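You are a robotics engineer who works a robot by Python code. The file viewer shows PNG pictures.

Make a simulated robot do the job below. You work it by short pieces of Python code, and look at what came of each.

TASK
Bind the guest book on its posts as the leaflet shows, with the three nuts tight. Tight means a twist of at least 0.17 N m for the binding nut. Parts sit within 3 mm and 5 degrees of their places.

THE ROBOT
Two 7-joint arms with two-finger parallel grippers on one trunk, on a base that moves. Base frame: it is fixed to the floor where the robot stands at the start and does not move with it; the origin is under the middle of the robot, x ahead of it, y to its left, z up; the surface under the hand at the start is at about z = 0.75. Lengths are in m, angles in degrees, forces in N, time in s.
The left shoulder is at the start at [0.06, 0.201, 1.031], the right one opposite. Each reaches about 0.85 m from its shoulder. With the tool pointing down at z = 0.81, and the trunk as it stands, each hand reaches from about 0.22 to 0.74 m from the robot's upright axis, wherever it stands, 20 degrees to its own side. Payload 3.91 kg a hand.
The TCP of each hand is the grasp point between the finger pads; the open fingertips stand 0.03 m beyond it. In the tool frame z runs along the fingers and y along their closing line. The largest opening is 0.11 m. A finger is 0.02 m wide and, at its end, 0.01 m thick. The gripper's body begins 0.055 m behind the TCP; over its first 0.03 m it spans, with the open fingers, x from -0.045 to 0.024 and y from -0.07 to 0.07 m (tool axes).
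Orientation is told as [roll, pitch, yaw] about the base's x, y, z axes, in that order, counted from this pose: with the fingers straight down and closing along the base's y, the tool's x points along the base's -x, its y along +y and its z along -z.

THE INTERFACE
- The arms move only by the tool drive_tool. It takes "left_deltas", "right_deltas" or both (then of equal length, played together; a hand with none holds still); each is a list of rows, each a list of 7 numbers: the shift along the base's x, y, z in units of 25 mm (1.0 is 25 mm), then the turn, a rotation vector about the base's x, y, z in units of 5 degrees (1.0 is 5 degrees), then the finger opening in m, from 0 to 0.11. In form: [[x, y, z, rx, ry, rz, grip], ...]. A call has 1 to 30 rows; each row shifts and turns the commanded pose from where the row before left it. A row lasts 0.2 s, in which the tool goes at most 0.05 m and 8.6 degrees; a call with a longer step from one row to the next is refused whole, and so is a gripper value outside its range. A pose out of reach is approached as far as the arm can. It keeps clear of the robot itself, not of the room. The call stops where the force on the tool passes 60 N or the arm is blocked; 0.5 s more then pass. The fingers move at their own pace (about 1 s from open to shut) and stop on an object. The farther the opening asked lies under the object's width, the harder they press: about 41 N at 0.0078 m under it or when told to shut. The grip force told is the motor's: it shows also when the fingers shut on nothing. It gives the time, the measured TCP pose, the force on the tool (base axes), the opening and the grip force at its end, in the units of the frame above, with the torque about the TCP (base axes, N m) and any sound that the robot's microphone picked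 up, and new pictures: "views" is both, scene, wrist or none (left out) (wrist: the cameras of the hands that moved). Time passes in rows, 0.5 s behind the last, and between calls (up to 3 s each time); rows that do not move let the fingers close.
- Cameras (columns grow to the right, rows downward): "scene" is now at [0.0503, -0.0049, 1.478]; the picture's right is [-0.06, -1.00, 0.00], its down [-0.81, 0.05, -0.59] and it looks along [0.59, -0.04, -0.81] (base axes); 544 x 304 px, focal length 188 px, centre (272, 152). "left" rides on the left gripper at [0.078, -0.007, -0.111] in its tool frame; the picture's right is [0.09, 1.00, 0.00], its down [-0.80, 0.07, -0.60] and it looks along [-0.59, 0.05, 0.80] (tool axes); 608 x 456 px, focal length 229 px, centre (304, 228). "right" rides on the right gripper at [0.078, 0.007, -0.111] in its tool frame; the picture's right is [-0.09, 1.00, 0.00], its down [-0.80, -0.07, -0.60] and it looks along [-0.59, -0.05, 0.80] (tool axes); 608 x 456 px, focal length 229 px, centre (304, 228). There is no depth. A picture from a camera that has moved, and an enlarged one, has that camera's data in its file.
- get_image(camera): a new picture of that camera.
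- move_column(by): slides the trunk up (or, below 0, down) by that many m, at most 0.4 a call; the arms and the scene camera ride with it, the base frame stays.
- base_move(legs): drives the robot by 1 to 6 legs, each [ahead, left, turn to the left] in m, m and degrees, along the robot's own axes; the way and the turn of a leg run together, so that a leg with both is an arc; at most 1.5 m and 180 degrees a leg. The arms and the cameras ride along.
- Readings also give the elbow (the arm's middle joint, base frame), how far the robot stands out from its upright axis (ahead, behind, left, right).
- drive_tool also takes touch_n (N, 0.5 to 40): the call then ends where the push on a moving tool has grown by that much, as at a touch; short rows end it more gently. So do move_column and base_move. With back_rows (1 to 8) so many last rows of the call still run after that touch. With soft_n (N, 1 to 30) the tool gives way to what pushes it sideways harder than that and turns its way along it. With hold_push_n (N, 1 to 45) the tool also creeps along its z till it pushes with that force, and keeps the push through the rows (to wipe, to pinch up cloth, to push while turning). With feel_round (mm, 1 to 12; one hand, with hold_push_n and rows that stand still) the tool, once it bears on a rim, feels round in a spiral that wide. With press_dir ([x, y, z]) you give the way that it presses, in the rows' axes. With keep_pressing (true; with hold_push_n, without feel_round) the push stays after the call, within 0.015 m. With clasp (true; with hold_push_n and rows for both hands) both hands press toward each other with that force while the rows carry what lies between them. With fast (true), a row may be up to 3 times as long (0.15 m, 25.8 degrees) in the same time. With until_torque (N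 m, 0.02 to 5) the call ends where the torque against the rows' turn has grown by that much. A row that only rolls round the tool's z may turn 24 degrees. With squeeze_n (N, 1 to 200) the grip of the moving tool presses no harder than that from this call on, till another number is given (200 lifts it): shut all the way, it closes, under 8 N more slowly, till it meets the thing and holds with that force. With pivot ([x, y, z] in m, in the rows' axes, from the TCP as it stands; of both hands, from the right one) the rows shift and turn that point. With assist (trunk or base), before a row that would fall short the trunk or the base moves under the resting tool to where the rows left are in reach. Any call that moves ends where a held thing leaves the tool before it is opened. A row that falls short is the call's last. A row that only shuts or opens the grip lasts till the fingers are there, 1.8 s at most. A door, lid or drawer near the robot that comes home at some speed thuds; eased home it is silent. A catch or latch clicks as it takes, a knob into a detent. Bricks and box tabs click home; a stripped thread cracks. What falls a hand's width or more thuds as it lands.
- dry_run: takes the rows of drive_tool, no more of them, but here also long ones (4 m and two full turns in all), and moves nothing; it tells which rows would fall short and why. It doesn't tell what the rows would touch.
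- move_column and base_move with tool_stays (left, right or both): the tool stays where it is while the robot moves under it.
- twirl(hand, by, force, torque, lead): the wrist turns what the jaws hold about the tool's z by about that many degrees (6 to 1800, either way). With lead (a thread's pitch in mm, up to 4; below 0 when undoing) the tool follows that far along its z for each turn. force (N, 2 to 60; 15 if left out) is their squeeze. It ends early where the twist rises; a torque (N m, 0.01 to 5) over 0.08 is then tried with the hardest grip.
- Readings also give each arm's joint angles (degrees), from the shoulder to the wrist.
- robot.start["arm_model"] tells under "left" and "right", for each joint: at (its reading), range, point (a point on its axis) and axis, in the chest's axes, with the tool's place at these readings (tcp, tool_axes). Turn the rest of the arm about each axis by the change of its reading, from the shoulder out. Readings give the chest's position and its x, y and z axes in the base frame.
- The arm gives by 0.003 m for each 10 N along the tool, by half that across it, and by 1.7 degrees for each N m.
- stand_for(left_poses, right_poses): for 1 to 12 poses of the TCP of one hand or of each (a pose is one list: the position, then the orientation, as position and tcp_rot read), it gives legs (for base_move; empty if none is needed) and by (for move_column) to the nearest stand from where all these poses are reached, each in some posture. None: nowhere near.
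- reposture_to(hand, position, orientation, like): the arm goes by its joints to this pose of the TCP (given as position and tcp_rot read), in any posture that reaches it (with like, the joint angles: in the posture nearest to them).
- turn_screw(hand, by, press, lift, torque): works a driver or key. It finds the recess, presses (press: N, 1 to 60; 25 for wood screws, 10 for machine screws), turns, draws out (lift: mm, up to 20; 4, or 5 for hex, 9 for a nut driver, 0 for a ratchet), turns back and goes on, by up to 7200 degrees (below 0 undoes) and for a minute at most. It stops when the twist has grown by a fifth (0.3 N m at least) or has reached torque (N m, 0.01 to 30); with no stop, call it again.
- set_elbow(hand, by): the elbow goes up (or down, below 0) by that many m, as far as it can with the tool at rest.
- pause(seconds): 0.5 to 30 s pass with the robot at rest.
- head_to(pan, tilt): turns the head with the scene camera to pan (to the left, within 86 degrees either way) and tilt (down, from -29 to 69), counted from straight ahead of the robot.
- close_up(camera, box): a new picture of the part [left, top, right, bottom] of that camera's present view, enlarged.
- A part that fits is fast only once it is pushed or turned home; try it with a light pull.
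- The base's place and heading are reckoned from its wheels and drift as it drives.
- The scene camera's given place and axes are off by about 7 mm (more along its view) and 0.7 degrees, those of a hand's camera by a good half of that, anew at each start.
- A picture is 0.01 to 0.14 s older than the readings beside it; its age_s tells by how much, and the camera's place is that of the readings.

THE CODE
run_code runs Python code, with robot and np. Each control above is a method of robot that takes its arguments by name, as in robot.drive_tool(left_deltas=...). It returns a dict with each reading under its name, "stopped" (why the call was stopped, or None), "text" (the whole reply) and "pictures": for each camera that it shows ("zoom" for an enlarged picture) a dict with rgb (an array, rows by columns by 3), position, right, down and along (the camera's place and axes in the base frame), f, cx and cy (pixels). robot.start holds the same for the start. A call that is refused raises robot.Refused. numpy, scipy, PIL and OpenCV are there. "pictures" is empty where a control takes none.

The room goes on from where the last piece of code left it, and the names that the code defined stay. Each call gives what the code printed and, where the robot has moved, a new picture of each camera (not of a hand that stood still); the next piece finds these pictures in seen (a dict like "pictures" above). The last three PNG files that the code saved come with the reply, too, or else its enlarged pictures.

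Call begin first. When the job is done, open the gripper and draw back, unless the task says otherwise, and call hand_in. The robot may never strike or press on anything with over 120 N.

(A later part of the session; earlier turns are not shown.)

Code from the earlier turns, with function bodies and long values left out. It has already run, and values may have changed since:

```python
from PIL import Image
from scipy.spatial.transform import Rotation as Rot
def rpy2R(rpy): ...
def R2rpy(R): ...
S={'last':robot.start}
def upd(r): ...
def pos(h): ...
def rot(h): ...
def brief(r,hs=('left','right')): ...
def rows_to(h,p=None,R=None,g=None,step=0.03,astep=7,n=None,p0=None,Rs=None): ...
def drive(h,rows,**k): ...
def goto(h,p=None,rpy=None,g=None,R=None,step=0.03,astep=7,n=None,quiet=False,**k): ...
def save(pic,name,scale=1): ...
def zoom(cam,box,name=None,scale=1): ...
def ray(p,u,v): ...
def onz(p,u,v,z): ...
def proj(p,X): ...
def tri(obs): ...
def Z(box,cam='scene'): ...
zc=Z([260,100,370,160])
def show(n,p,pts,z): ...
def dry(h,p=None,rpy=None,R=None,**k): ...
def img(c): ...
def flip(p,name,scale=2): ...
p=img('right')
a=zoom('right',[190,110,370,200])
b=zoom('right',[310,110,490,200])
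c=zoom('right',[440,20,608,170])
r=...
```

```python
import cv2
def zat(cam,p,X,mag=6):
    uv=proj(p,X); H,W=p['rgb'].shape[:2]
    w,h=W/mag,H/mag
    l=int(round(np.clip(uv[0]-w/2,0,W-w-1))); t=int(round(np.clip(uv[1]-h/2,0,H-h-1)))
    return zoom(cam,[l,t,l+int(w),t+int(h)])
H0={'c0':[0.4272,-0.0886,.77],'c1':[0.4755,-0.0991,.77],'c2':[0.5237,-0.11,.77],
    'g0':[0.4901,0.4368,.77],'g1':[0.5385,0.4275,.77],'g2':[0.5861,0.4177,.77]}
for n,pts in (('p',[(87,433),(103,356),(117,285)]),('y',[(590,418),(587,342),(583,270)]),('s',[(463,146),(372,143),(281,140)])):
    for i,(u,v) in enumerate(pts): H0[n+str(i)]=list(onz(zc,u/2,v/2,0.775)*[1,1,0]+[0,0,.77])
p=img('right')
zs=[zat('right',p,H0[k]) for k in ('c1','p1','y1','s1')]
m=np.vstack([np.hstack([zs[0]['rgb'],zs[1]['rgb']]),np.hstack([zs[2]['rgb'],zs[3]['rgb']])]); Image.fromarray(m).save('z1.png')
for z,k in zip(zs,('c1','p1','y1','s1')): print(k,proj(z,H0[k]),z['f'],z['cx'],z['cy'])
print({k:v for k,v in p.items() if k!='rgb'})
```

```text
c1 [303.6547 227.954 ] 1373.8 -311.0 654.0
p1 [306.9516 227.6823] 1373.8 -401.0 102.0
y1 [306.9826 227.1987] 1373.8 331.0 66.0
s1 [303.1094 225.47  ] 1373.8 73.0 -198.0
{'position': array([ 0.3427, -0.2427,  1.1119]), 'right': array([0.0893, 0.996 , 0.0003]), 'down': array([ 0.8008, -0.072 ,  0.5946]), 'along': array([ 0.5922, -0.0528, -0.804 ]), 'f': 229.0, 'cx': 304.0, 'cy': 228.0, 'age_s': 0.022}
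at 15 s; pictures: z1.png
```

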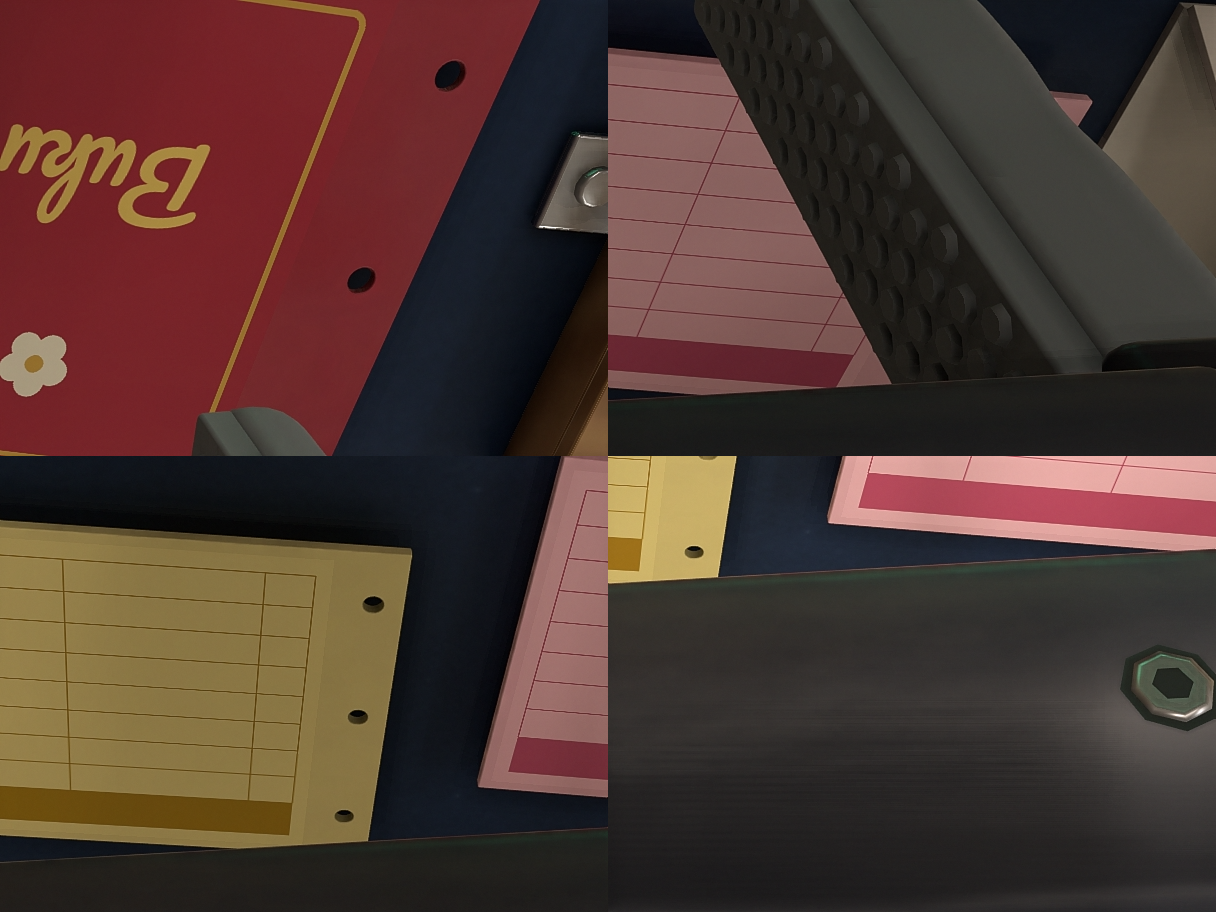

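```python
from scipy import ndimage as ndi
def find_holes(z,X,dia=0.007):
    rgb=z['rgb'].astype(np.float32)
    dist=(np.array(X)-z['position'])@z['along']; rp=z['f']*dia/2/dist
    g=cv2.GaussianBlur(rgb.max(2),(0,0),1.0)
    k=int(rp*3.2)|1
    bg=cv2.morphologyEx(g,cv2.MORPH_CLOSE,cv2.getStructuringElement(cv2.MORPH_ELLIPSE,(k,k)))
    m=((g<0.62*bg)&(bg>60)).astype(np.uint8)
    n,lab,st,cen=cv2.connectedComponentsWithStats(m)
    out=[]
    for i in range(1,n):
        a=st[i,4]; x,y,w,h=st[i,:4]
        if a<0.12*np.pi*rp**2 or a>1.8*np.pi*rp**2 or max(w,h)>3.2*rp or x<2 or y<2 or x+w>g.shape[1]-2 or y+h>g.shape[0]-2: continue
        c=cen[i].copy()
        # radial refinement: outermost rise to the surface level
        ok=True
        for it in range(3):
            an=np.linspace(0,2*np.pi,48,endpoint=False); rr=np.arange(0,1.75*rp,0.25)
            pts=[]
            gs=cv2.GaussianBlur(rgb.max(2),(0,0),0.7)
            for t in an:
                pr=ndi.map_coordinates(gs,[c[1]+rr*np.sin(t),c[0]+rr*np.cos(t)],order=1,mode='nearest')
                lev=np.median(pr[-8:]); low=np.where(pr<0.86*lev)[0]
                if len(low)==0 or low[-1]>len(pr)-10: continue
                j=low[-1]; inner=np.mean(pr[max(0,j-10):max(1,j-5)]); th=(lev+inner)/2
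                js=np.where(pr[:j+8]<th)[0]
                if len(js)==0: continue
                j=js[-1]; f=(th-pr[j])/(pr[j+1]-pr[j]+1e-6); r_=rr[j]+0.25*np.clip(f,0,1)
                pts.append([c[0]+r_*np.cos(t),c[1]+r_*np.sin(t)])
            if len(pts)<36: ok=False;break
            pts=np.array(pts,np.float32); e=cv2.fitEllipse(pts); c=np.array(e[0])
        if not ok: continue
        th=np.radians(e[2]); q=(pts-c)@np.array([[np.cos(th),-np.sin(th)],[np.sin(th),np.cos(th)]])
        res=np.std(np.sqrt((q[:,0]/(e[1][0]/2))**2+(q[:,1]/(e[1][1]/2))**2))
        W=np.array([onz(z,a_+0.5,b_+0.5,X[2]) for a_,b_ in pts]); ew=cv2.fitEllipse((W[:,:2]*1000).astype(np.float32))
        out.append(dict(uv=c+0.5,e=e,res=res,d=np.array(ew[1]),pts=pts))
    return out
def crop(z,uv,hs=None,r=40,s=3):
    im=cv2.warpAffine(z['rgb'],np.array([[s,0,-(uv[0]-0.5-r)*s],[0,s,-(uv[1]-0.5-r)*s]],float),(2*r*s,2*r*s),flags=cv2.INTER_CUBIC)
    if hs is not None:
        for a,b in hs['pts']: cv2.circle(im,(int(round((a-uv[0]+0.5+r)*s)),int(round((b-uv[1]+0.5+r)*s))),1,(0,255,255),-1)
    return im
def mosaic(ims,name,cols=5):
    if not ims: return
    h,w=ims[0].shape[:2]; rows=(len(ims)+cols-1)//cols
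    M=np.zeros((rows*h,min(cols,len(ims))*w,3),np.uint8)
    for i,im in enumerate(ims): M[i//cols*h:i//cols*h+h,i%cols*w:i%cols*w+w]=im
    Image.fromarray(M).save(name)
ims=[]
for z,k in zip(zs,('c1','p1','y1','s1')):
    for hh in find_holes(z,H0[k]):
        print(k,hh['uv'],round(hh['res'],3),hh['d'],onz(z,*hh['uv'],0.77)); ims.append(crop(z,hh['uv'],hh))
mosaic(ims,'z1.png')
for k in H0: print(k,np.array(H0[k]))
```

```text
c1 [450.3686  76.0841] 0.007 [6.8593 7.0408] [ 0.4416 -0.0709  0.77  ]
c1 [361.4843 280.4116] 0.009 [6.889  7.0314] [ 0.4908 -0.0818  0.77  ]
y1 [373.3828 148.7821] 0.01 [6.9178 6.9831] [ 0.629  -0.2545  0.77  ]
y1 [357.9498 261.1758] 0.013 [6.8364 6.9843] [ 0.679  -0.2634  0.77  ]
y1 [344.1527 360.2662] 0.015 [6.7152 7.0771] [ 0.729  -0.2724  0.77  ]
s1 [86.1842 96.26  ] 0.015 [6.6983 7.012 ] [ 0.729  -0.2723  0.77  ]
c0 [ 0.4272 -0.0886  0.77  ]
c1 [ 0.4755 -0.0991  0.77  ]
c2 [ 0.5237 -0.11    0.77  ]
g0 [0.4901 0.4368 0.77  ]
g1 [0.5385 0.4275 0.77  ]
g2 [0.5861 0.4177 0.77  ]
p0 [ 0.6184 -0.0251  0.77  ]
p1 [ 0.6673 -0.0357  0.77  ]
p2 [ 0.7153 -0.0457  0.77  ]
y0 [ 0.6125 -0.2704  0.77  ]
y1 [ 0.6615 -0.2794  0.77  ]
y2 [ 0.7109 -0.2878  0.77  ]
s0 [ 0.8076 -0.2417  0.77  ]
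s1 [ 0.8131 -0.1921  0.77  ]
s2 [ 0.8186 -0.1425  0.77  ]
at 15 s; pictures: z1.png
```

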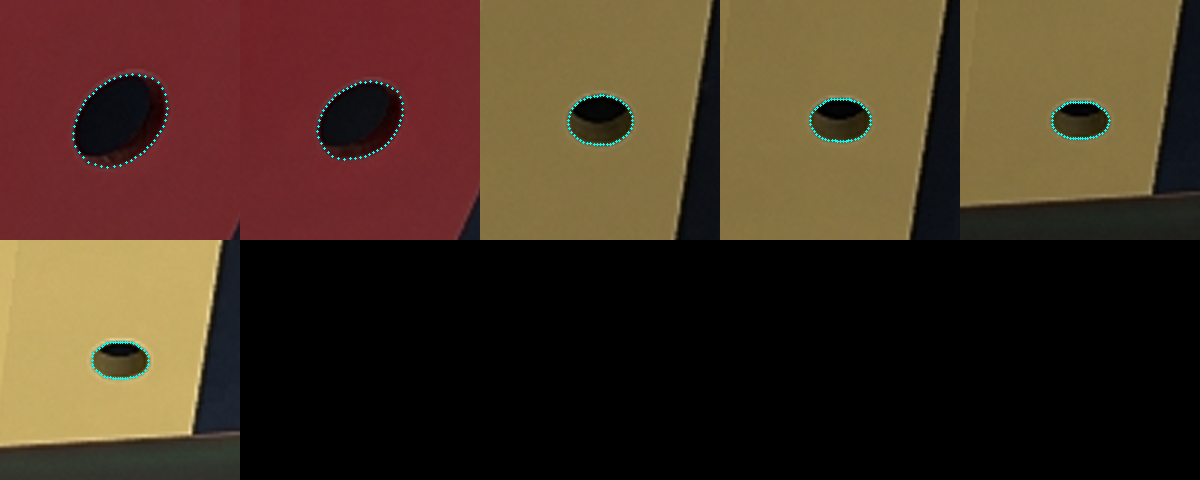

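```python
for k in H0: H0[k]=np.array(H0[k])+[0.016,0.0165,0]
OBS=[]; VIEW=[]
def meta(p): return {k:v for k,v in p.items() if k!='rgb'}
def see_holes(cam,keys,tol=0.018,H=None,store=True,mos=None):
    H=H0 if H is None else H
    p=img(cam); out={}; ims=[]
    vi=len(VIEW)
    if store: VIEW.append(dict(cam=cam,pic=p,r=S['last']))
    for k in keys:
        X=H[k]; 
        if (X-p['position'])@p['along']<0.03: continue
        uv=proj(p,X); Hh,W=p['rgb'].shape[:2]
        if not(3<uv[0]<W-3 and 3<uv[1]<(290 if cam!='scene' else Hh-3)): continue
        dist=(X-p['position'])@p['along']
        z=zat(cam,p,X,6 if dist>0.16 else 4)
        c=[(np.linalg.norm(onz(z,*h_['uv'],X[2])-X),h_) for h_ in find_holes(z,X) if h_['res']<0.03]
        c=[x for x in c if x[0]<tol]
        if not c: continue
        h_=min(c,key=lambda x:x[0])[1]
        nxy=np.array([(h_['uv'][0]-z['cx'])/z['f'],(h_['uv'][1]-z['cy'])/z['f']])
        out[k]=dict(view=vi,cam=cam,key=k,n=nxy,pic=meta(z),uv=h_['uv'],d=h_['d'],res=h_['res'])
        ims.append(crop(z,h_['uv'],h_,r=50,s=2))
        if store: OBS.append(out[k])
    if mos: mosaic(ims,mos)
    return out
allk=list(H0)
o=see_holes('right',allk); print(list(o))
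for P,rpy in (([0.45,-0.13,0.90],[0,0,0]),([0.48,-0.18,0.88],[0,10,45]),([0.47,-0.22,0.92],[0,0,80]),([0.58,-0.25,0.90],[0,5,40]),([0.60,-0.22,0.90],[0,0,0]),([0.56,-0.16,0.95],[0,10,-35])):
    r=goto('right',P,rpy); r=upd(robot.pause(seconds=0.5))
    o=see_holes('right',allk); print(r['right_position'],r['right_joint angles'],list(o))
```

```text
['c0', 'c1', 'y0', 'y1', 'y2']
right p [0.4486, -0.128, 0.8984] rot [0.0, 0.0, 0.0] F [0.0, -0.8, -0.1] T [0.0, -0.01, 0.02] gap 0.11 gf 0.1
[0.4485, -0.1275, 0.8987] [-13.1, 34.7, 0.6, 104.0, -26.5, 49.3, 32.5] ['c0', 'c1', 'c2', 'p0', 'y0']
right p [0.4814, -0.1808, 0.8795] rot [-0.1, 10.0, 44.9] F [-0.3, -0.5, 0.1] T [0.02, 0.0, -0.03] gap 0.11 gf 0.1
[0.4823, -0.1831, 0.8794] [-1.9, 42.3, 8.1, 92.5, -35.3, 62.8, -13.7] ['c1', 'c2', 'y2']
right p [0.4677, -0.2189, 0.9208] rot [0.2, 0.0, 80.2] F [0.1, 0.6, -0.5] T [-0.01, 0.02, -0.07] gap 0.11 gf 0.0
[0.4698, -0.2203, 0.9208] [11.5, 30.5, 18.2, 100.0, -35.0, 57.7, -54.6] ['c0', 'c1', 'c2', 'y0', 'y1', 'y2', 's0', 's1', 's2']
right p [0.5796, -0.2497, 0.9002] rot [0.0, 5.0, 40.3] F [-0.5, 0.7, -0.3] T [0.0, -0.01, 0.02] gap 0.11 gf 0.1
[0.5795, -0.2496, 0.9003] [5.1, 48.7, 7.7, 68.5, -31.0, 70.2, -27.0] ['c0', 'c1', 'y0', 'y1', 'y2']
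right p [0.5993, -0.2192, 0.9001] rot [0.0, 0.0, -0.3] F [0.0, 0.9, -0.8] T [0.0, 0.0, -0.02] gap 0.11 gf 0.1
[0.5993, -0.2194, 0.9] [0.7, 50.3, 2.7, 66.4, -24.2, 65.7, 11.9] ['c2', 'p0', 'p1', 'y0', 'y1', 'y2']
right p [0.5595, -0.1615, 0.951] rot [0.0, 9.7, -35.1] F [-0.2, 0.3, -0.3] T [-0.02, 0.04, -0.02] gap 0.11 gf 0.0
[0.5598, -0.1617, 0.9506] [-7.4, 46.2, -1.5, 67.6, -12.5, 76.2, 46.6] ['c0', 'c1', 'c2', 'p0', 'p1', 'p2', 'y0', 'y1']
at 29 s; pictures: scene, right, 111_zoom.png, 112_zoom.png, 113_zoom.png
```

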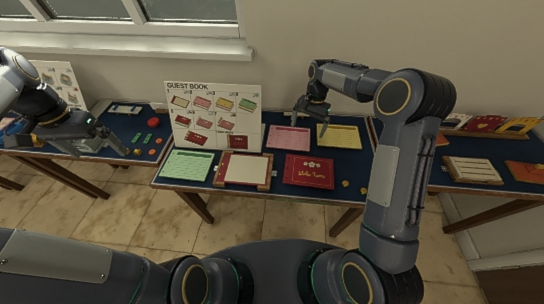

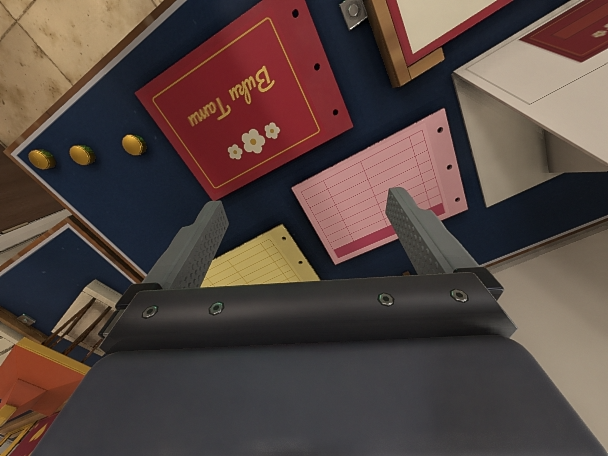

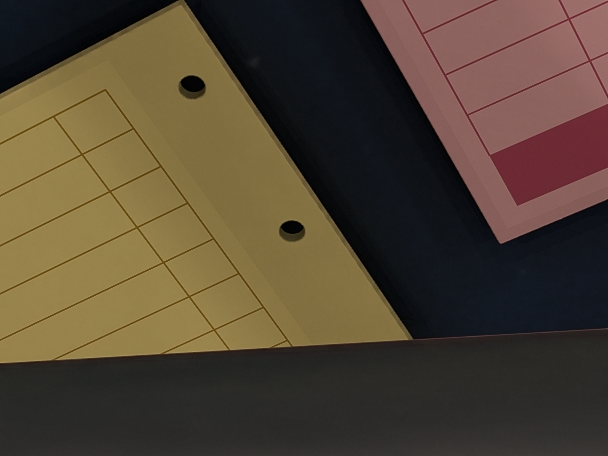

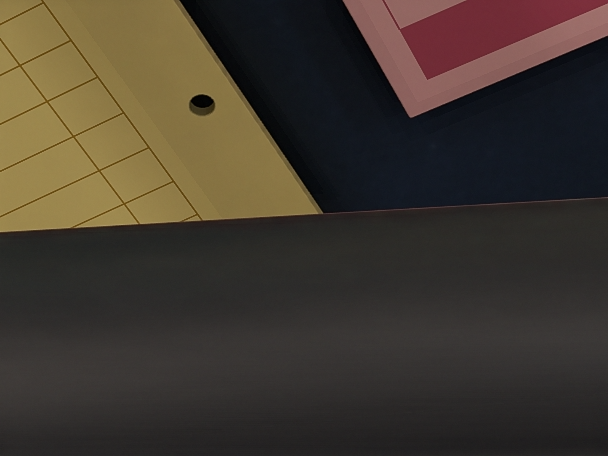

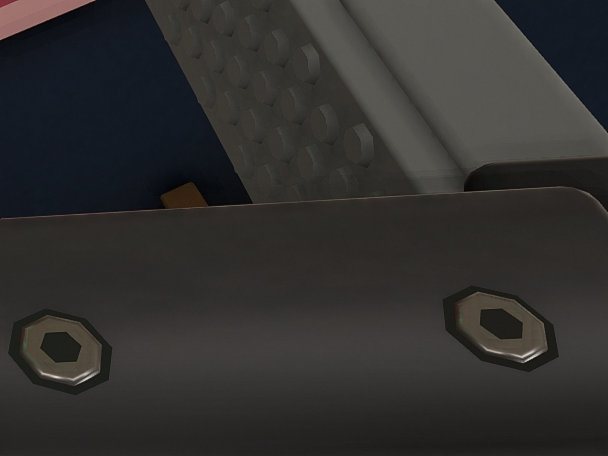

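```python
goto('right',[0.42,-0.40,0.98],[0,0,20]); r=upd(robot.pause(seconds=1)); o=see_holes('right',allk); print(list(o))
goto('left',[0.44,0.42,0.95],[0,0,0])
for P,rpy in (([0.48,0.42,0.89],[0,0,0]),([0.48,0.36,0.90],[0,5,40]),([0.48,0.40,0.90],[0,0,-70]),([0.46,0.08,0.95],[0,0,-80]),([0.48,-0.04,0.89],[0,5,-45]),([0.50,-0.08,0.90],[0,0,0]),([0.52,-0.12,0.93],[0,5,-95])):
    r=goto('left',P,rpy); r=upd(robot.pause(seconds=1))
    o=see_holes('left',allk); print(r['left_position'],r['left_joint angles'],list(o))
save(img('scene'),'z1.png',2)
```

```text
right p [0.4223, -0.398, 0.9805] rot [-0.1, 0.1, 20.1] F [-0.1, 0.4, -0.5] T [0.02, -0.03, 0.01] gap 0.11 gf 0.1
['c0', 'c1', 'y0', 'y1']
left p [0.441, 0.4217, 0.9483] rot [-0.1, 0.1, -0.1] F [-0.1, 0.6, 0.1] T [0.0, 0.03, 0.02] gap 0.1101 gf 0.1
left p [0.4797, 0.4209, 0.8914] rot [-0.1, 0.1, -0.1] F [0.2, 0.2, -0.8] T [0.01, -0.01, 0.0] gap 0.1101 gf 0.1
[0.4793, 0.4208, 0.8916] [12.6, 33.4, -16.6, 85.6, -11.1, 53.7, -19.9] ['g0', 'g1', 'g2']
left p [0.4821, 0.3589, 0.9014] rot [0.7, 4.7, 40.3] F [0.4, 0.8, 0.4] T [0.0, 0.02, 0.04] gap 0.1101 gf 0.1
[0.4821, 0.3594, 0.9013] [0.1, 34.9, -25.0, 87.1, -4.3, 58.1, 22.3] ['g0', 'g1']
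left p [0.48, 0.3992, 0.9002] rot [-0.4, -0.1, -69.8] F [-0.5, 1.0, 0.4] T [0.0, 0.02, 0.0] gap 0.1101 gf 0.2
[0.4803, 0.3989, 0.9004] [20.1, 31.4, -1.2, 87.5, -21.8, 56.0, -79.0] ['g0', 'g1', 'g2']
left p [0.4624, 0.0803, 0.9487] rot [0.4, 0.3, -80.0] F [0.9, -1.0, 0.3] T [0.0, 0.02, 0.02] gap 0.1101 gf 0.1
[0.4624, 0.0804, 0.9486] [-16.7, 34.8, 6.4, 96.1, -26.5, 59.9, -42.3] ['c0', 'c1', 'c2']
left p [0.4778, -0.0397, 0.8902] rot [-0.2, 4.9, -44.7] F [0.9, -0.3, -0.4] T [-0.02, -0.05, 0.0] gap 0.1101 gf 0.2
[0.4776, -0.0398, 0.8905] [-31.5, 55.3, -0.7, 79.0, -19.5, 62.7, -1.6] ['c0', 'c1', 'c2']
left p [0.5002, -0.0807, 0.8988] rot [0.2, 0.3, -0.1] F [0.1, 0.4, 1.2] T [-0.01, 0.01, 0.0] gap 0.1101 gf 0.0
[0.5001, -0.0807, 0.8988] [-39.0, 59.0, -9.9, 72.0, -9.4, 61.1, 38.2] ['c0', 'c1', 'c2', 'p0']
left p [0.5201, -0.1202, 0.9307] rot [-0.4, 4.6, -95.2] F [-0.4, 0.6, 0.4] T [0.01, 0.02, -0.02] gap 0.1101 gf 0.1
[0.5201, -0.12, 0.9305] [-33.7, 65.8, 8.8, 54.8, -28.0, 77.5, -46.3] ['c0', 'c1', 'c2', 'p0', 'p1', 'p2', 'y0', 's0', 's1', 's2']
at 58 s; pictures: scene, right, left, z1.png
```

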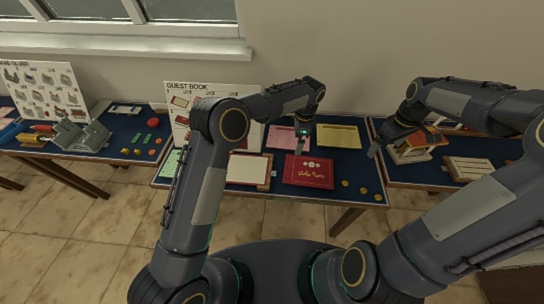

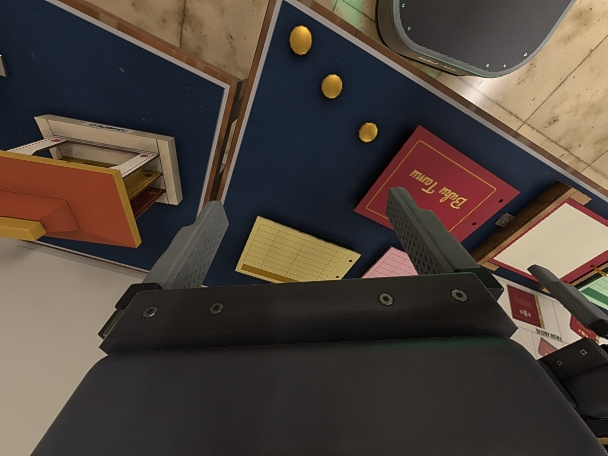

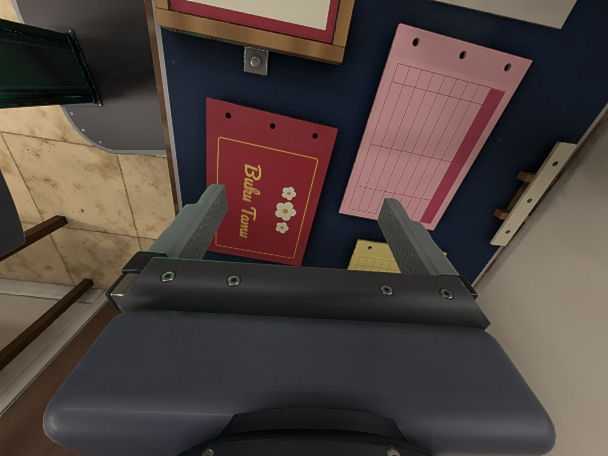

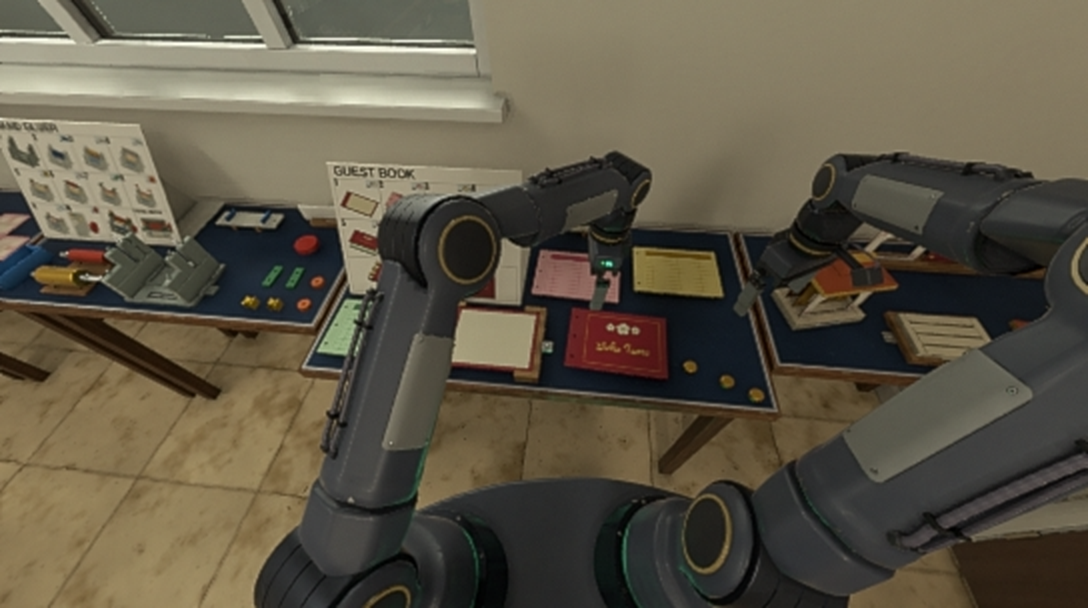

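```python
from scipy.optimize import least_squares
def camR(p): return np.array([p['right'],p['down'],p['along']]).T
CAL={'left':np.zeros(6),'right':np.zeros(6),'scene':np.zeros(6)}
def cor(p,cam,c=None):
    c=CAL[cam] if c is None else c
    R=camR(p); q=dict(p); q['position']=np.array(p['position'])+R@c[:3]
    R2=R@Rot.from_rotvec(c[3:]).as_matrix(); q['right'],q['down'],q['along']=R2.T
    return q
def BA(OBS,sp=0.0004,sr=0.0012):
    keys=sorted({o['key'] for o in OBS}); views=sorted({o['view'] for o in OBS})
    x0=np.concatenate([np.zeros(12)]+[H0[k] for k in keys]+[np.zeros(6*len(views))])
    def un(x): return {'left':x[:6],'right':x[6:12]},{k:x[12+3*i:15+3*i] for i,k in enumerate(keys)},{v:x[12+3*len(keys)+6*i:][:6] for i,v in enumerate(views)}
    def f(x):
        C,Pt,V=un(x); r=[]
        for o in OBS:
            q=cor(o['pic'],o['cam'],C[o['cam']]+V[o['view']]); d=camR(q).T@(Pt[o['key']]-q['position'])
            r+=list((d[:2]/d[2]-o['n'])/0.0004)
        for v in views: r+=list(V[v][:3]/sp)+list(V[v][3:]/sr)
        r+=list(x[:3]/0.004)+list(x[3:6]/0.008)+list(x[6:9]/0.004)+list(x[9:12]/0.008)
        return np.array(r)
    s=least_squares(f,x0,x_scale=0.001,loss='soft_l1')
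    J=s.jac; cov=np.linalg.pinv(J.T@J)
    return un(s.x),f(s.x),np.sqrt(np.diag(cov))
(C,Pt,V),res,sd=BA(OBS)
print(C,sd[:12]); 
for k in Pt: print(k,Pt[k])
print('rms',np.sqrt(np.mean(res[:2*len(OBS)]**2)),np.abs(res[:2*len(OBS)]).max())
for v in V: print(v,VIEW[v]['cam'],V[v][:3]*1000,np.degrees(V[v][3:]))
for n in 'cgpys': print(n,np.linalg.norm(Pt[n+'0']-Pt[n+'2']))
```

```text
{'left': array([ 0.0001, -0.0005, -0.005 ,  0.0095, -0.0004, -0.004 ]), 'right': array([-0.0014, -0.005 ,  0.0021,  0.0023,  0.0038, -0.0058])} [0.0006 0.0014 0.002  0.0016 0.0018 0.002  0.0004 0.0013 0.002  0.0013
 0.0013 0.0018]
c0 [ 0.436  -0.0723  0.768 ]
c1 [ 0.4847 -0.0829  0.7681]
c2 [ 0.5335 -0.0934  0.7681]
g0 [0.5011 0.4624 0.7719]
g1 [0.5496 0.4531 0.7718]
g2 [0.5978 0.4438 0.772 ]
p0 [ 0.6286 -0.0076  0.7689]
p1 [ 0.6775 -0.0175  0.7689]
p2 [ 0.7264 -0.0274  0.7689]
s0 [ 0.8174 -0.2234  0.7695]
s1 [ 0.8236 -0.1739  0.7695]
s2 [ 0.8299 -0.1245  0.7694]
y0 [ 0.6213 -0.2528  0.7694]
y1 [ 0.6704 -0.2613  0.7695]
y2 [ 0.7193 -0.2697  0.7697]
rms 0.183998930102881 0.6154409631423108
0 right [0.2894 0.0119 0.2479] [0.0139 0.0543 0.0245]
1 right [-0.1873  0.1277 -0.0693] [-0.0224 -0.0506 -0.0318]
2 right [0.2602 0.3753 0.0649] [-0.0363  0.0697  0.0197]
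3 right [ 0.4844 -0.3915 -0.239 ] [ 0.0336 -0.006   0.0514]
4 right [-0.091  -0.2195  0.0469] [ 0.0468 -0.0036  0.0486]
5 right [-0.2603  0.2123 -0.148 ] [-0.0348  0.0012  0.0073]
6 right [-0.1546 -0.2243 -0.0546] [ 0.0413  0.0167 -0.0833]
7 right [-0.1663  0.042   0.1796] [-0.0342 -0.0881 -0.0884]
8 left [-0.016   0.1815 -0.0252] [-0.0261 -0.0062  0.0074]
9 left [-0.0371 -0.1173  0.1286] [ 0.0225 -0.005   0.0015]
10 left [-0.0897 -0.0529 -0.0981] [ 0.0096 -0.0004 -0.0115]
11 left [ 0.0515 -0.2152  0.1289] [ 0.058   0.0071 -0.01  ]
12 left [-0.5984  0.0156  0.0724] [-0.0008 -0.0609 -0.0071]
13 left [0.4086 0.3807 0.0391] [-0.0361  0.013   0.0384]
14 left [ 0.1464 -0.1114 -0.3565] [-0.0102  0.0435 -0.0194]
c 0.0997259730038925
g 0.09851393326324293
p 0.09979249834680608
y 0.09948580641711574
s 0.09972426394658433
at 58 s; pictures: none, as the robot has not moved
```

```python
CAL['left']=C['left'].copy(); CAL['right']=C['right'].copy()
ims=[];FZ={}
for h in ('left','right'):
    p=img(h); R=rot(h); P=pos(h)
    for s in (-1,1):
        z=zat(h,cor(p,h),P+R@[0,s*0.055,0.03]); FZ[h,s]=(z,P,R)
        im=z['rgb'].copy()
        for x in (-0.01,0.01):
            for y in (0.055,0.065):
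                uv=proj(cor(z,h),P+R@[x,s*y,0.03]); print(h,s,x,y,uv); cv2.circle(im,(int(uv[0]),int(uv[1])),2,(255,0,0),-1)
        ims.append(im)
mosaic(ims,'z1.png',2)
```

```text
left -1 -0.01 0.055 [312.9355 301.0991]
left -1 -0.01 0.065 [230.0587 294.5186]
left -1 0.01 0.055 [294.7999 151.2362]
left -1 0.01 0.065 [205.6559 143.687 ]
left 1 -0.01 0.055 [281.3844 293.0082]
left 1 -0.01 0.065 [358.6941 299.1467]
left 1 0.01 0.055 [327.4071 153.2313]
left 1 0.01 0.065 [410.1394 160.2375]
right -1 -0.01 0.055 [329.35   300.6779]
right -1 -0.01 0.065 [248.8208 306.0821]
right -1 0.01 0.055 [282.6749 155.6742]
right -1 0.01 0.065 [196.1971 161.9326]
right 1 -0.01 0.055 [292.6027 305.1225]
right 1 -0.01 0.065 [378.9569 299.3274]
right 1 0.01 0.055 [316.3346 150.1972]
right 1 0.01 0.065 [409.569  143.4498]
at 58 s; pictures: z1.png
```

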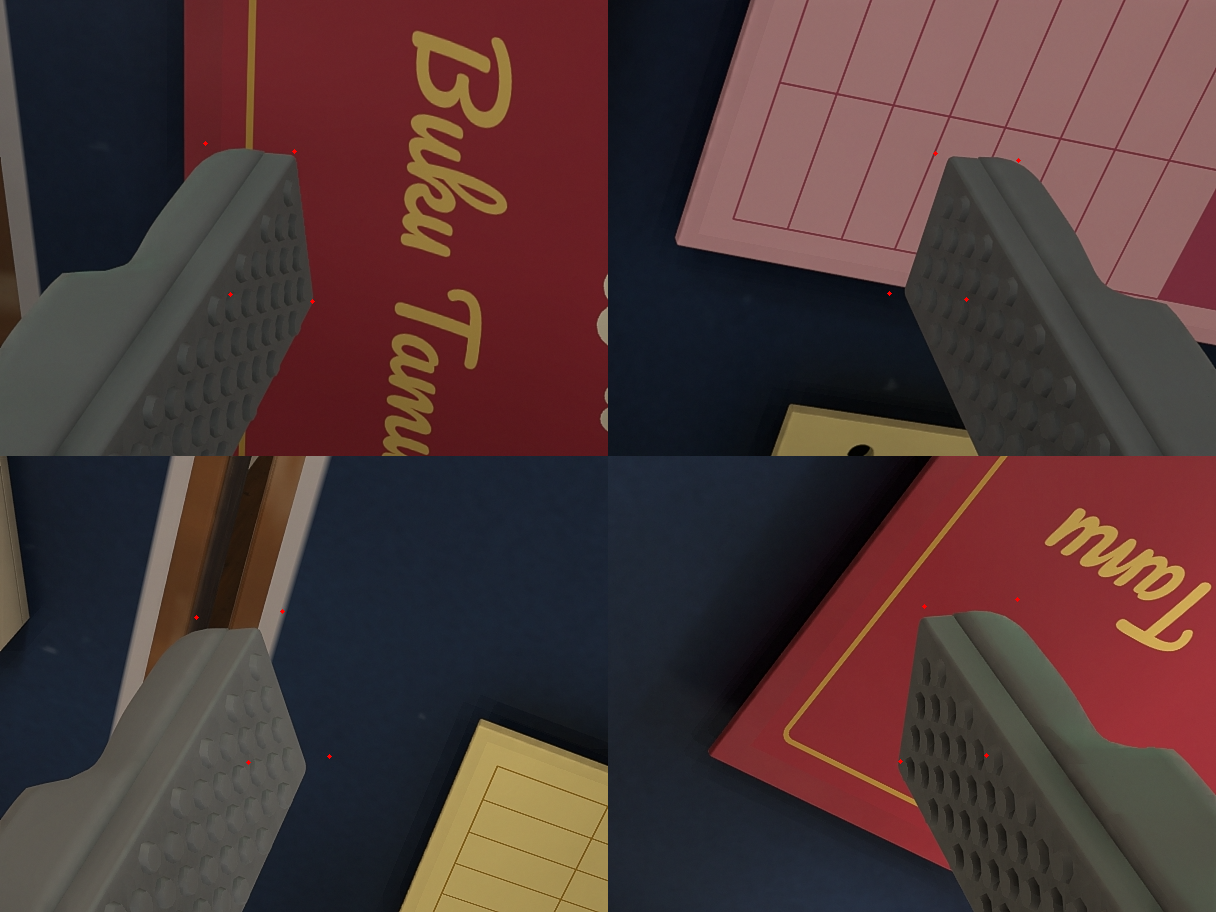

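```python
FO=[('left',-1,.01,296,155),('left',-1,-.01,313,303),('left',1,.01,341,155),('left',1,-.01,297,294),
    ('right',-1,.01,260,171),('right',-1,-.01,306,314),('right',1,.01,313,161),('right',1,-.01,290,311)]
def BA(OBS,sp=0.0004,sr=0.0012):
    keys=sorted({o['key'] for o in OBS}); views=sorted({o['view'] for o in OBS})
    x0=np.concatenate([np.zeros(12)]+[H0[k] for k in keys]+[np.zeros(6*len(views))]+[[0.03,0.055,0.01]])
    def un(x): return {'left':x[:6],'right':x[6:12]},{k:x[12+3*i:15+3*i] for i,k in enumerate(keys)},{v:x[12+3*len(keys)+6*i:][:6] for i,v in enumerate(views)}
    def f(x):
        C,Pt,V=un(x); r=[]
        for o in OBS:
            q=cor(o['pic'],o['cam'],C[o['cam']]+V[o['view']]); d=camR(q).T@(Pt[o['key']]-q['position'])
            r+=list((d[:2]/d[2]-o['n'])/0.0002)
        for h,s,xx,u,v in FO:
            z,P,R=FZ[h,s]; r+=list((proj(cor(meta(z),h,C[h]),P+R@[np.sign(xx)*x[-1],s*x[-2],x[-3]])-[u,v])/2.5)
        for v in views: r+=list(V[v][:3]/sp)+list(V[v][3:]/sr)
        r+=list(x[:3]/0.004)+list(x[3:6]/0.008)+list(x[6:9]/0.004)+list(x[9:12]/0.008)
        for n in 'cgpys': r.append((np.linalg.norm(Pt[n+'0']-Pt[n+'2'])-0.1)/0.0001)
        r+=[(x[-3]-0.03)/0.001,(x[-2]-0.055)/0.0004,(x[-1]-0.01)/0.0004]
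        return np.array(r)
    s=least_squares(f,x0,x_scale=0.001,loss='soft_l1')
    J=s.jac; cov=np.linalg.pinv(J.T@J); print('finger',s.x[-3:])
    return un(s.x),f(s.x),np.sqrt(np.diag(cov))
(C,Pt,V),res,sd=BA(OBS)
print(C,sd[:12]); 
for k in Pt: print(k,Pt[k])
print('rms',np.sqrt(np.mean(res[:2*len(OBS)]**2)),res[2*len(OBS):][:16])
for v in V: print(v,VIEW[v]['cam'],V[v][:3]*1000,np.degrees(V[v][3:]))
for n in 'cgpys':
    d=Pt[n+'2']-Pt[n+'0']; print(n,np.linalg.norm(d),np.degrees(np.arctan2(d[1],d[0])))
```

```text
finger [0.0299 0.0559 0.0098]
{'left': array([-0.0007, -0.0007, -0.0051,  0.0106, -0.0004, -0.0025]), 'right': array([-0.0003, -0.0061,  0.0021,  0.0027,  0.0039, -0.004 ])} [0.0003 0.0006 0.001  0.0013 0.0015 0.0016 0.0003 0.0006 0.001  0.0011
 0.0012 0.0015]
c0 [ 0.4352 -0.0716  0.7672]
c1 [ 0.484  -0.0822  0.7672]
c2 [ 0.5328 -0.0928  0.7672]
g0 [0.5015 0.4624 0.7693]
g1 [0.5506 0.453  0.7691]
g2 [0.5997 0.4435 0.7688]
p0 [ 0.6281 -0.007   0.7681]
p1 [ 0.6771 -0.017   0.7681]
p2 [ 0.7261 -0.0269  0.7681]
s0 [ 0.8173 -0.2235  0.7684]
s1 [ 0.8236 -0.1739  0.7684]
s2 [ 0.8299 -0.1243  0.7683]
y0 [ 0.6205 -0.2527  0.7683]
y1 [ 0.6698 -0.2612  0.7684]
y2 [ 0.719  -0.2697  0.7683]
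rms 0.205612282368749 [-0.8995  0.4435 -0.4626  0.2074 -0.1265  1.0738 -0.9076  0.4536  2.1327
 -1.0759  2.6901 -1.4849  0.4385 -0.2741  0.4462  0.5144]
0 right [-0.0935 -0.0606 -0.0637] [ 0.0196 -0.0179  0.012 ]
1 right [-0.7078  0.1776 -0.2622] [-0.0165 -0.0747 -0.0483]
2 right [0.0751 0.8691 0.3542] [-0.0429  0.0742  0.0232]
3 right [0.6543 0.1898 0.1603] [-0.0375 -0.0684  0.0426]
4 right [-0.4993 -0.0139  0.1299] [ 0.0274 -0.0302  0.0497]
5 right [-1.2815  0.2244 -0.1766] [-0.0485  0.0034  0.0012]
6 right [-1.4974 -0.0796 -0.0391] [ 0.0485  0.0199 -0.0988]
7 right [-0.8163 -0.0107 -0.1439] [-0.0192 -0.1051 -0.1041]
8 left [ 0.1884  0.045  -0.2952] [-0.0133  0.0033  0.0351]
9 left [-0.0735 -0.4553  0.115 ] [ 0.0792 -0.0114  0.0016]
10 left [0.2329 0.0766 0.0099] [-0.0064  0.0579 -0.023 ]
11 left [ 0.1709 -0.2822  0.1806] [ 0.1298  0.03   -0.0406]
12 left [-0.0448 -0.4835  0.066 ] [ 0.0441 -0.0106  0.0164]
13 left [1.7227 0.0889 0.0028] [-0.0175  0.0253  0.0553]
14 left [ 0.2193 -0.5135 -0.2233] [-0.0283  0.0182 -0.0439]
c 0.09987413423042649 -12.270276613319348
g 0.09998453889501135 -10.898760287190115
p 0.09999824224645797 -11.499013997139011
y 0.09997328129951921 -9.845511956404705
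s 0.09997285255531153 82.75986037757063
at 58 s; pictures: none, as the robot has not moved
```

```python
PC=np.array([0.5,-0.05,0.8])
def armcor(q,a):
    q=dict(q); Ra=Rot.from_rotvec(a[3:]).as_matrix()
    q['position']=PC+Ra@(q['position']-PC)+a[:3]
    for k in('right','down','along'): q[k]=Ra@q[k]
    return q
def BA2(OBS,sp=0.0003,sr=0.001):
    keys=sorted({o['key'] for o in OBS}); views=sorted({o['view'] for o in OBS})
    x0=np.concatenate([np.zeros(12)]+[H0[k] for k in keys]+[np.zeros(6*len(views))]+[np.zeros(6),[0.03,0.055,0.01]])
    def un(x): return {'left':x[:6],'right':x[6:12]},{k:x[12+3*i:15+3*i] for i,k in enumerate(keys)},{v:x[12+3*len(keys)+6*i:][:6] for i,v in enumerate(views)}
    def f(x):
        C,Pt,V=un(x); r=[]; a=x[-9:-3]
        for o in OBS:
            q=cor(o['pic'],o['cam'],C[o['cam']]+V[o['view']]); q=armcor(q,a*(0.5 if o['cam']=='left' else -0.5)); d=camR(q).T@(Pt[o['key']]-q['position'])
            r+=list((d[:2]/d[2]-o['n'])/0.0002)
        for h,s,xx,u,v in FO:
            z,P,R=FZ[h,s]; r+=list((proj(cor(meta(z),h,C[h]),P+R@[np.sign(xx)*x[-1],s*x[-2],x[-3]])-[u,v])/2.5)
        for v in views: r+=list(V[v][:3]/sp)+list(V[v][3:]/sr)
        r+=list(x[:3]/0.004)+list(x[3:6]/0.008)+list(x[6:9]/0.004)+list(x[9:12]/0.008)+list(a[:3]/0.003)+list(a[3:]/0.004)
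        for n in 'cgpys': r.append((np.linalg.norm(Pt[n+'0']-Pt[n+'2'])-0.1)/0.0001)
        r+=[(x[-3]-0.03)/0.001,(x[-2]-0.055)/0.0004,(x[-1]-0.01)/0.0004]
        return np.array(r)
    s=least_squares(f,x0,x_scale=0.001)
    J=s.jac; cov=np.linalg.pinv(J.T@J); print('finger',s.x[-3:],'arm',s.x[-9:-3],np.sqrt(np.diag(cov))[-9:-3],'cost',s.cost)
    return un(s.x),f(s.x),np.sqrt(np.diag(cov)),s.x[-9:-3]
(C,Pt,V),res,sd,ARM=BA2(OBS)
print(C,sd[:12]); 
for k in Pt: print(k,Pt[k])
print('rms',np.sqrt(np.mean(res[:2*len(OBS)]**2)),res[2*len(OBS):][:16])
for v in V: print(v,VIEW[v]['cam'],V[v][:3]*1000,np.degrees(V[v][3:]))
for h in ('left','right'):
  for v in VIEW:
    if v['cam']==h:
        r=v['r']; R=rpy2R(r[h+'_tcp_rot']); print(h,R.T@(v['pic']['position']-r[h+'_position']),R.T@v['pic']['along'])
```

```text
finger [0.0292 0.0555 0.0098] arm [ 0.0003  0.0018 -0.0014 -0.0012  0.0024  0.0009] [0.0004 0.0003 0.0005 0.0014 0.0019 0.0021] cost 52.56344606259156
{'left': array([-0.0009, -0.0002, -0.0051,  0.0108,  0.0009, -0.0006]), 'right': array([-0.0002, -0.0059,  0.0033,  0.0025,  0.0036, -0.0046])} [0.0004 0.0005 0.0008 0.0011 0.0019 0.0017 0.0002 0.0005 0.0008 0.0008
 0.0009 0.0012]
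c0 [ 0.4357 -0.0717  0.7666]
c1 [ 0.4846 -0.0824  0.7667]
c2 [ 0.5334 -0.093   0.7668]
g0 [0.5016 0.4632 0.7696]
g1 [0.5504 0.4538 0.7692]
g2 [0.5997 0.4443 0.7685]
p0 [ 0.6288 -0.0072  0.7677]
p1 [ 0.6778 -0.0172  0.7678]
p2 [ 0.7268 -0.0272  0.7678]
s0 [ 0.8179 -0.2238  0.7684]
s1 [ 0.8242 -0.1742  0.7684]
s2 [ 0.8305 -0.1246  0.7684]
y0 [ 0.6211 -0.2529  0.768 ]
y1 [ 0.6704 -0.2615  0.7681]
y2 [ 0.7196 -0.2701  0.7682]
rms 0.3035074272563973 [-0.4794  0.5438 -0.0432  0.2088 -0.5732  0.4927 -1.2254 -0.2131  0.8019
 -0.933   1.5269 -1.0783  1.3146 -0.0557  1.1894  1.0358]
0 right [ 0.1634 -0.1482 -0.1394] [0.0395 0.0383 0.0236]
1 right [-0.0438 -0.0206 -0.2876] [ 0.0089 -0.0693 -0.0429]
2 right [0.0346 0.7684 0.5369] [-0.1038  0.0818  0.0401]
3 right [0.0042 0.1193 0.2751] [-0.0127 -0.0545  0.0534]
4 right [-0.3903  0.0769  0.2645] [ 0.0183 -0.0411  0.0602]
5 right [-0.4585  0.0622 -0.168 ] [-0.0355 -0.0209 -0.0002]
6 right [-0.3915 -0.4935 -0.283 ] [ 0.068   0.0044 -0.0921]
7 right [-0.4397 -0.0695 -0.0954] [-0.0159 -0.1043 -0.0926]
8 left [ 0.1354  0.0928 -0.2547] [-0.0237 -0.0095  0.049 ]
9 left [-0.0807 -0.3463  0.042 ] [ 0.0702 -0.0163 -0.0011]
10 left [ 0.255  -0.0314  0.0253] [ 0.009   0.0667 -0.0395]
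11 left [ 0.1588 -0.1619  0.2079] [ 0.0551  0.0318 -0.0274]
12 left [-0.3942 -0.0554  0.0667] [ 0.0052 -0.0712  0.0039]
13 left [ 0.3601  0.0735 -0.2832] [-0.0346  0.0369  0.0588]
14 left [ 0.2504  0.1052 -0.0081] [-0.0377  0.0428 -0.0325]
left [ 0.0774 -0.0065 -0.1111] [-0.5926  0.0552  0.8036]
left [ 0.0772 -0.0065 -0.1123] [-0.5923  0.0541  0.8039]
left [ 0.0779 -0.007  -0.1109] [-0.592   0.053   0.8043]
left [ 0.0783 -0.0074 -0.1123] [-0.5912  0.0528  0.8048]
left [ 0.0772 -0.0064 -0.1124] [-0.5925  0.0525  0.8039]
left [ 0.0784 -0.0084 -0.1115] [-0.5919  0.0524  0.8043]
left [ 0.0789 -0.0065 -0.1104] [-0.5924  0.0506  0.8041]
right [ 0.0773  0.0081 -0.1106] [-0.5922 -0.0528  0.804 ]
right [ 0.0763  0.0067 -0.1105] [-0.5916 -0.0502  0.8047]
right [ 0.0779  0.0077 -0.1101] [-0.593  -0.0545  0.8034]
right [ 0.0767  0.0065 -0.1113] [-0.5921 -0.0492  0.8044]
right [ 0.0767  0.0067 -0.1109] [-0.5932 -0.0492  0.8035]
right [ 0.0759  0.0075 -0.1106] [-0.5922 -0.0503  0.8043]
right [ 0.0782  0.0088 -0.1115] [-0.5923 -0.0516  0.8041]
right [ 0.0781  0.0071 -0.111 ] [-0.5924 -0.051   0.8039]
at 58 s; pictures: none, as the robot has not moved
```

```python
CAL['left']=C['left'].copy(); CAL['right']=C['right'].copy()
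H1={k:Pt[k].copy() for k in Pt}
goto('left',[0.46,0.0,0.95],[0,0,-60])
goto('left',[0.47,0.20,0.87],[0,0,-9]); upd(robot.pause(seconds=1))
pA=cor(img('left'),'left')
PO=[np.array(x) for x in ([0.464,0.204,0.78],[0.514,0.196,0.78],[0.563,0.188,0.78])]
zA=[cor(zat('left',pA,X,4),'left') for X in PO]
mosaic([z['rgb'] for z in zA]+[pA['rgb']],'z1.png',2)
goto('left',[0.50,0.21,0.86],[0,0,-99]); upd(robot.pause(seconds=1))
pB=cor(img('left'),'left')
zB=[cor(zat('left',pB,X,4),'left') for X in PO]
mosaic([z['rgb'] for z in zB]+[pB['rgb']],'z2.png',2)
```

```text
left p [0.46, 0.0011, 0.9487] rot [-0.3, 0.1, -59.6] F [0.2, 0.2, 1.0] T [-0.03, -0.01, 0.04] gap 0.1101 gf 0.1
left p [0.4687, 0.1989, 0.871] rot [0.1, 0.0, -9.4] F [-0.3, -0.1, 0.1] T [0.02, -0.01, 0.04] gap 0.1101 gf 0.0
left p [0.5029, 0.211, 0.8618] rot [0.0, -0.1, -98.8] F [0.3, -0.3, -0.1] T [-0.03, 0.04, -0.01] gap 0.1101 gf 0.1
at 67 s; pictures: scene, left, z1.png, z2.png
```

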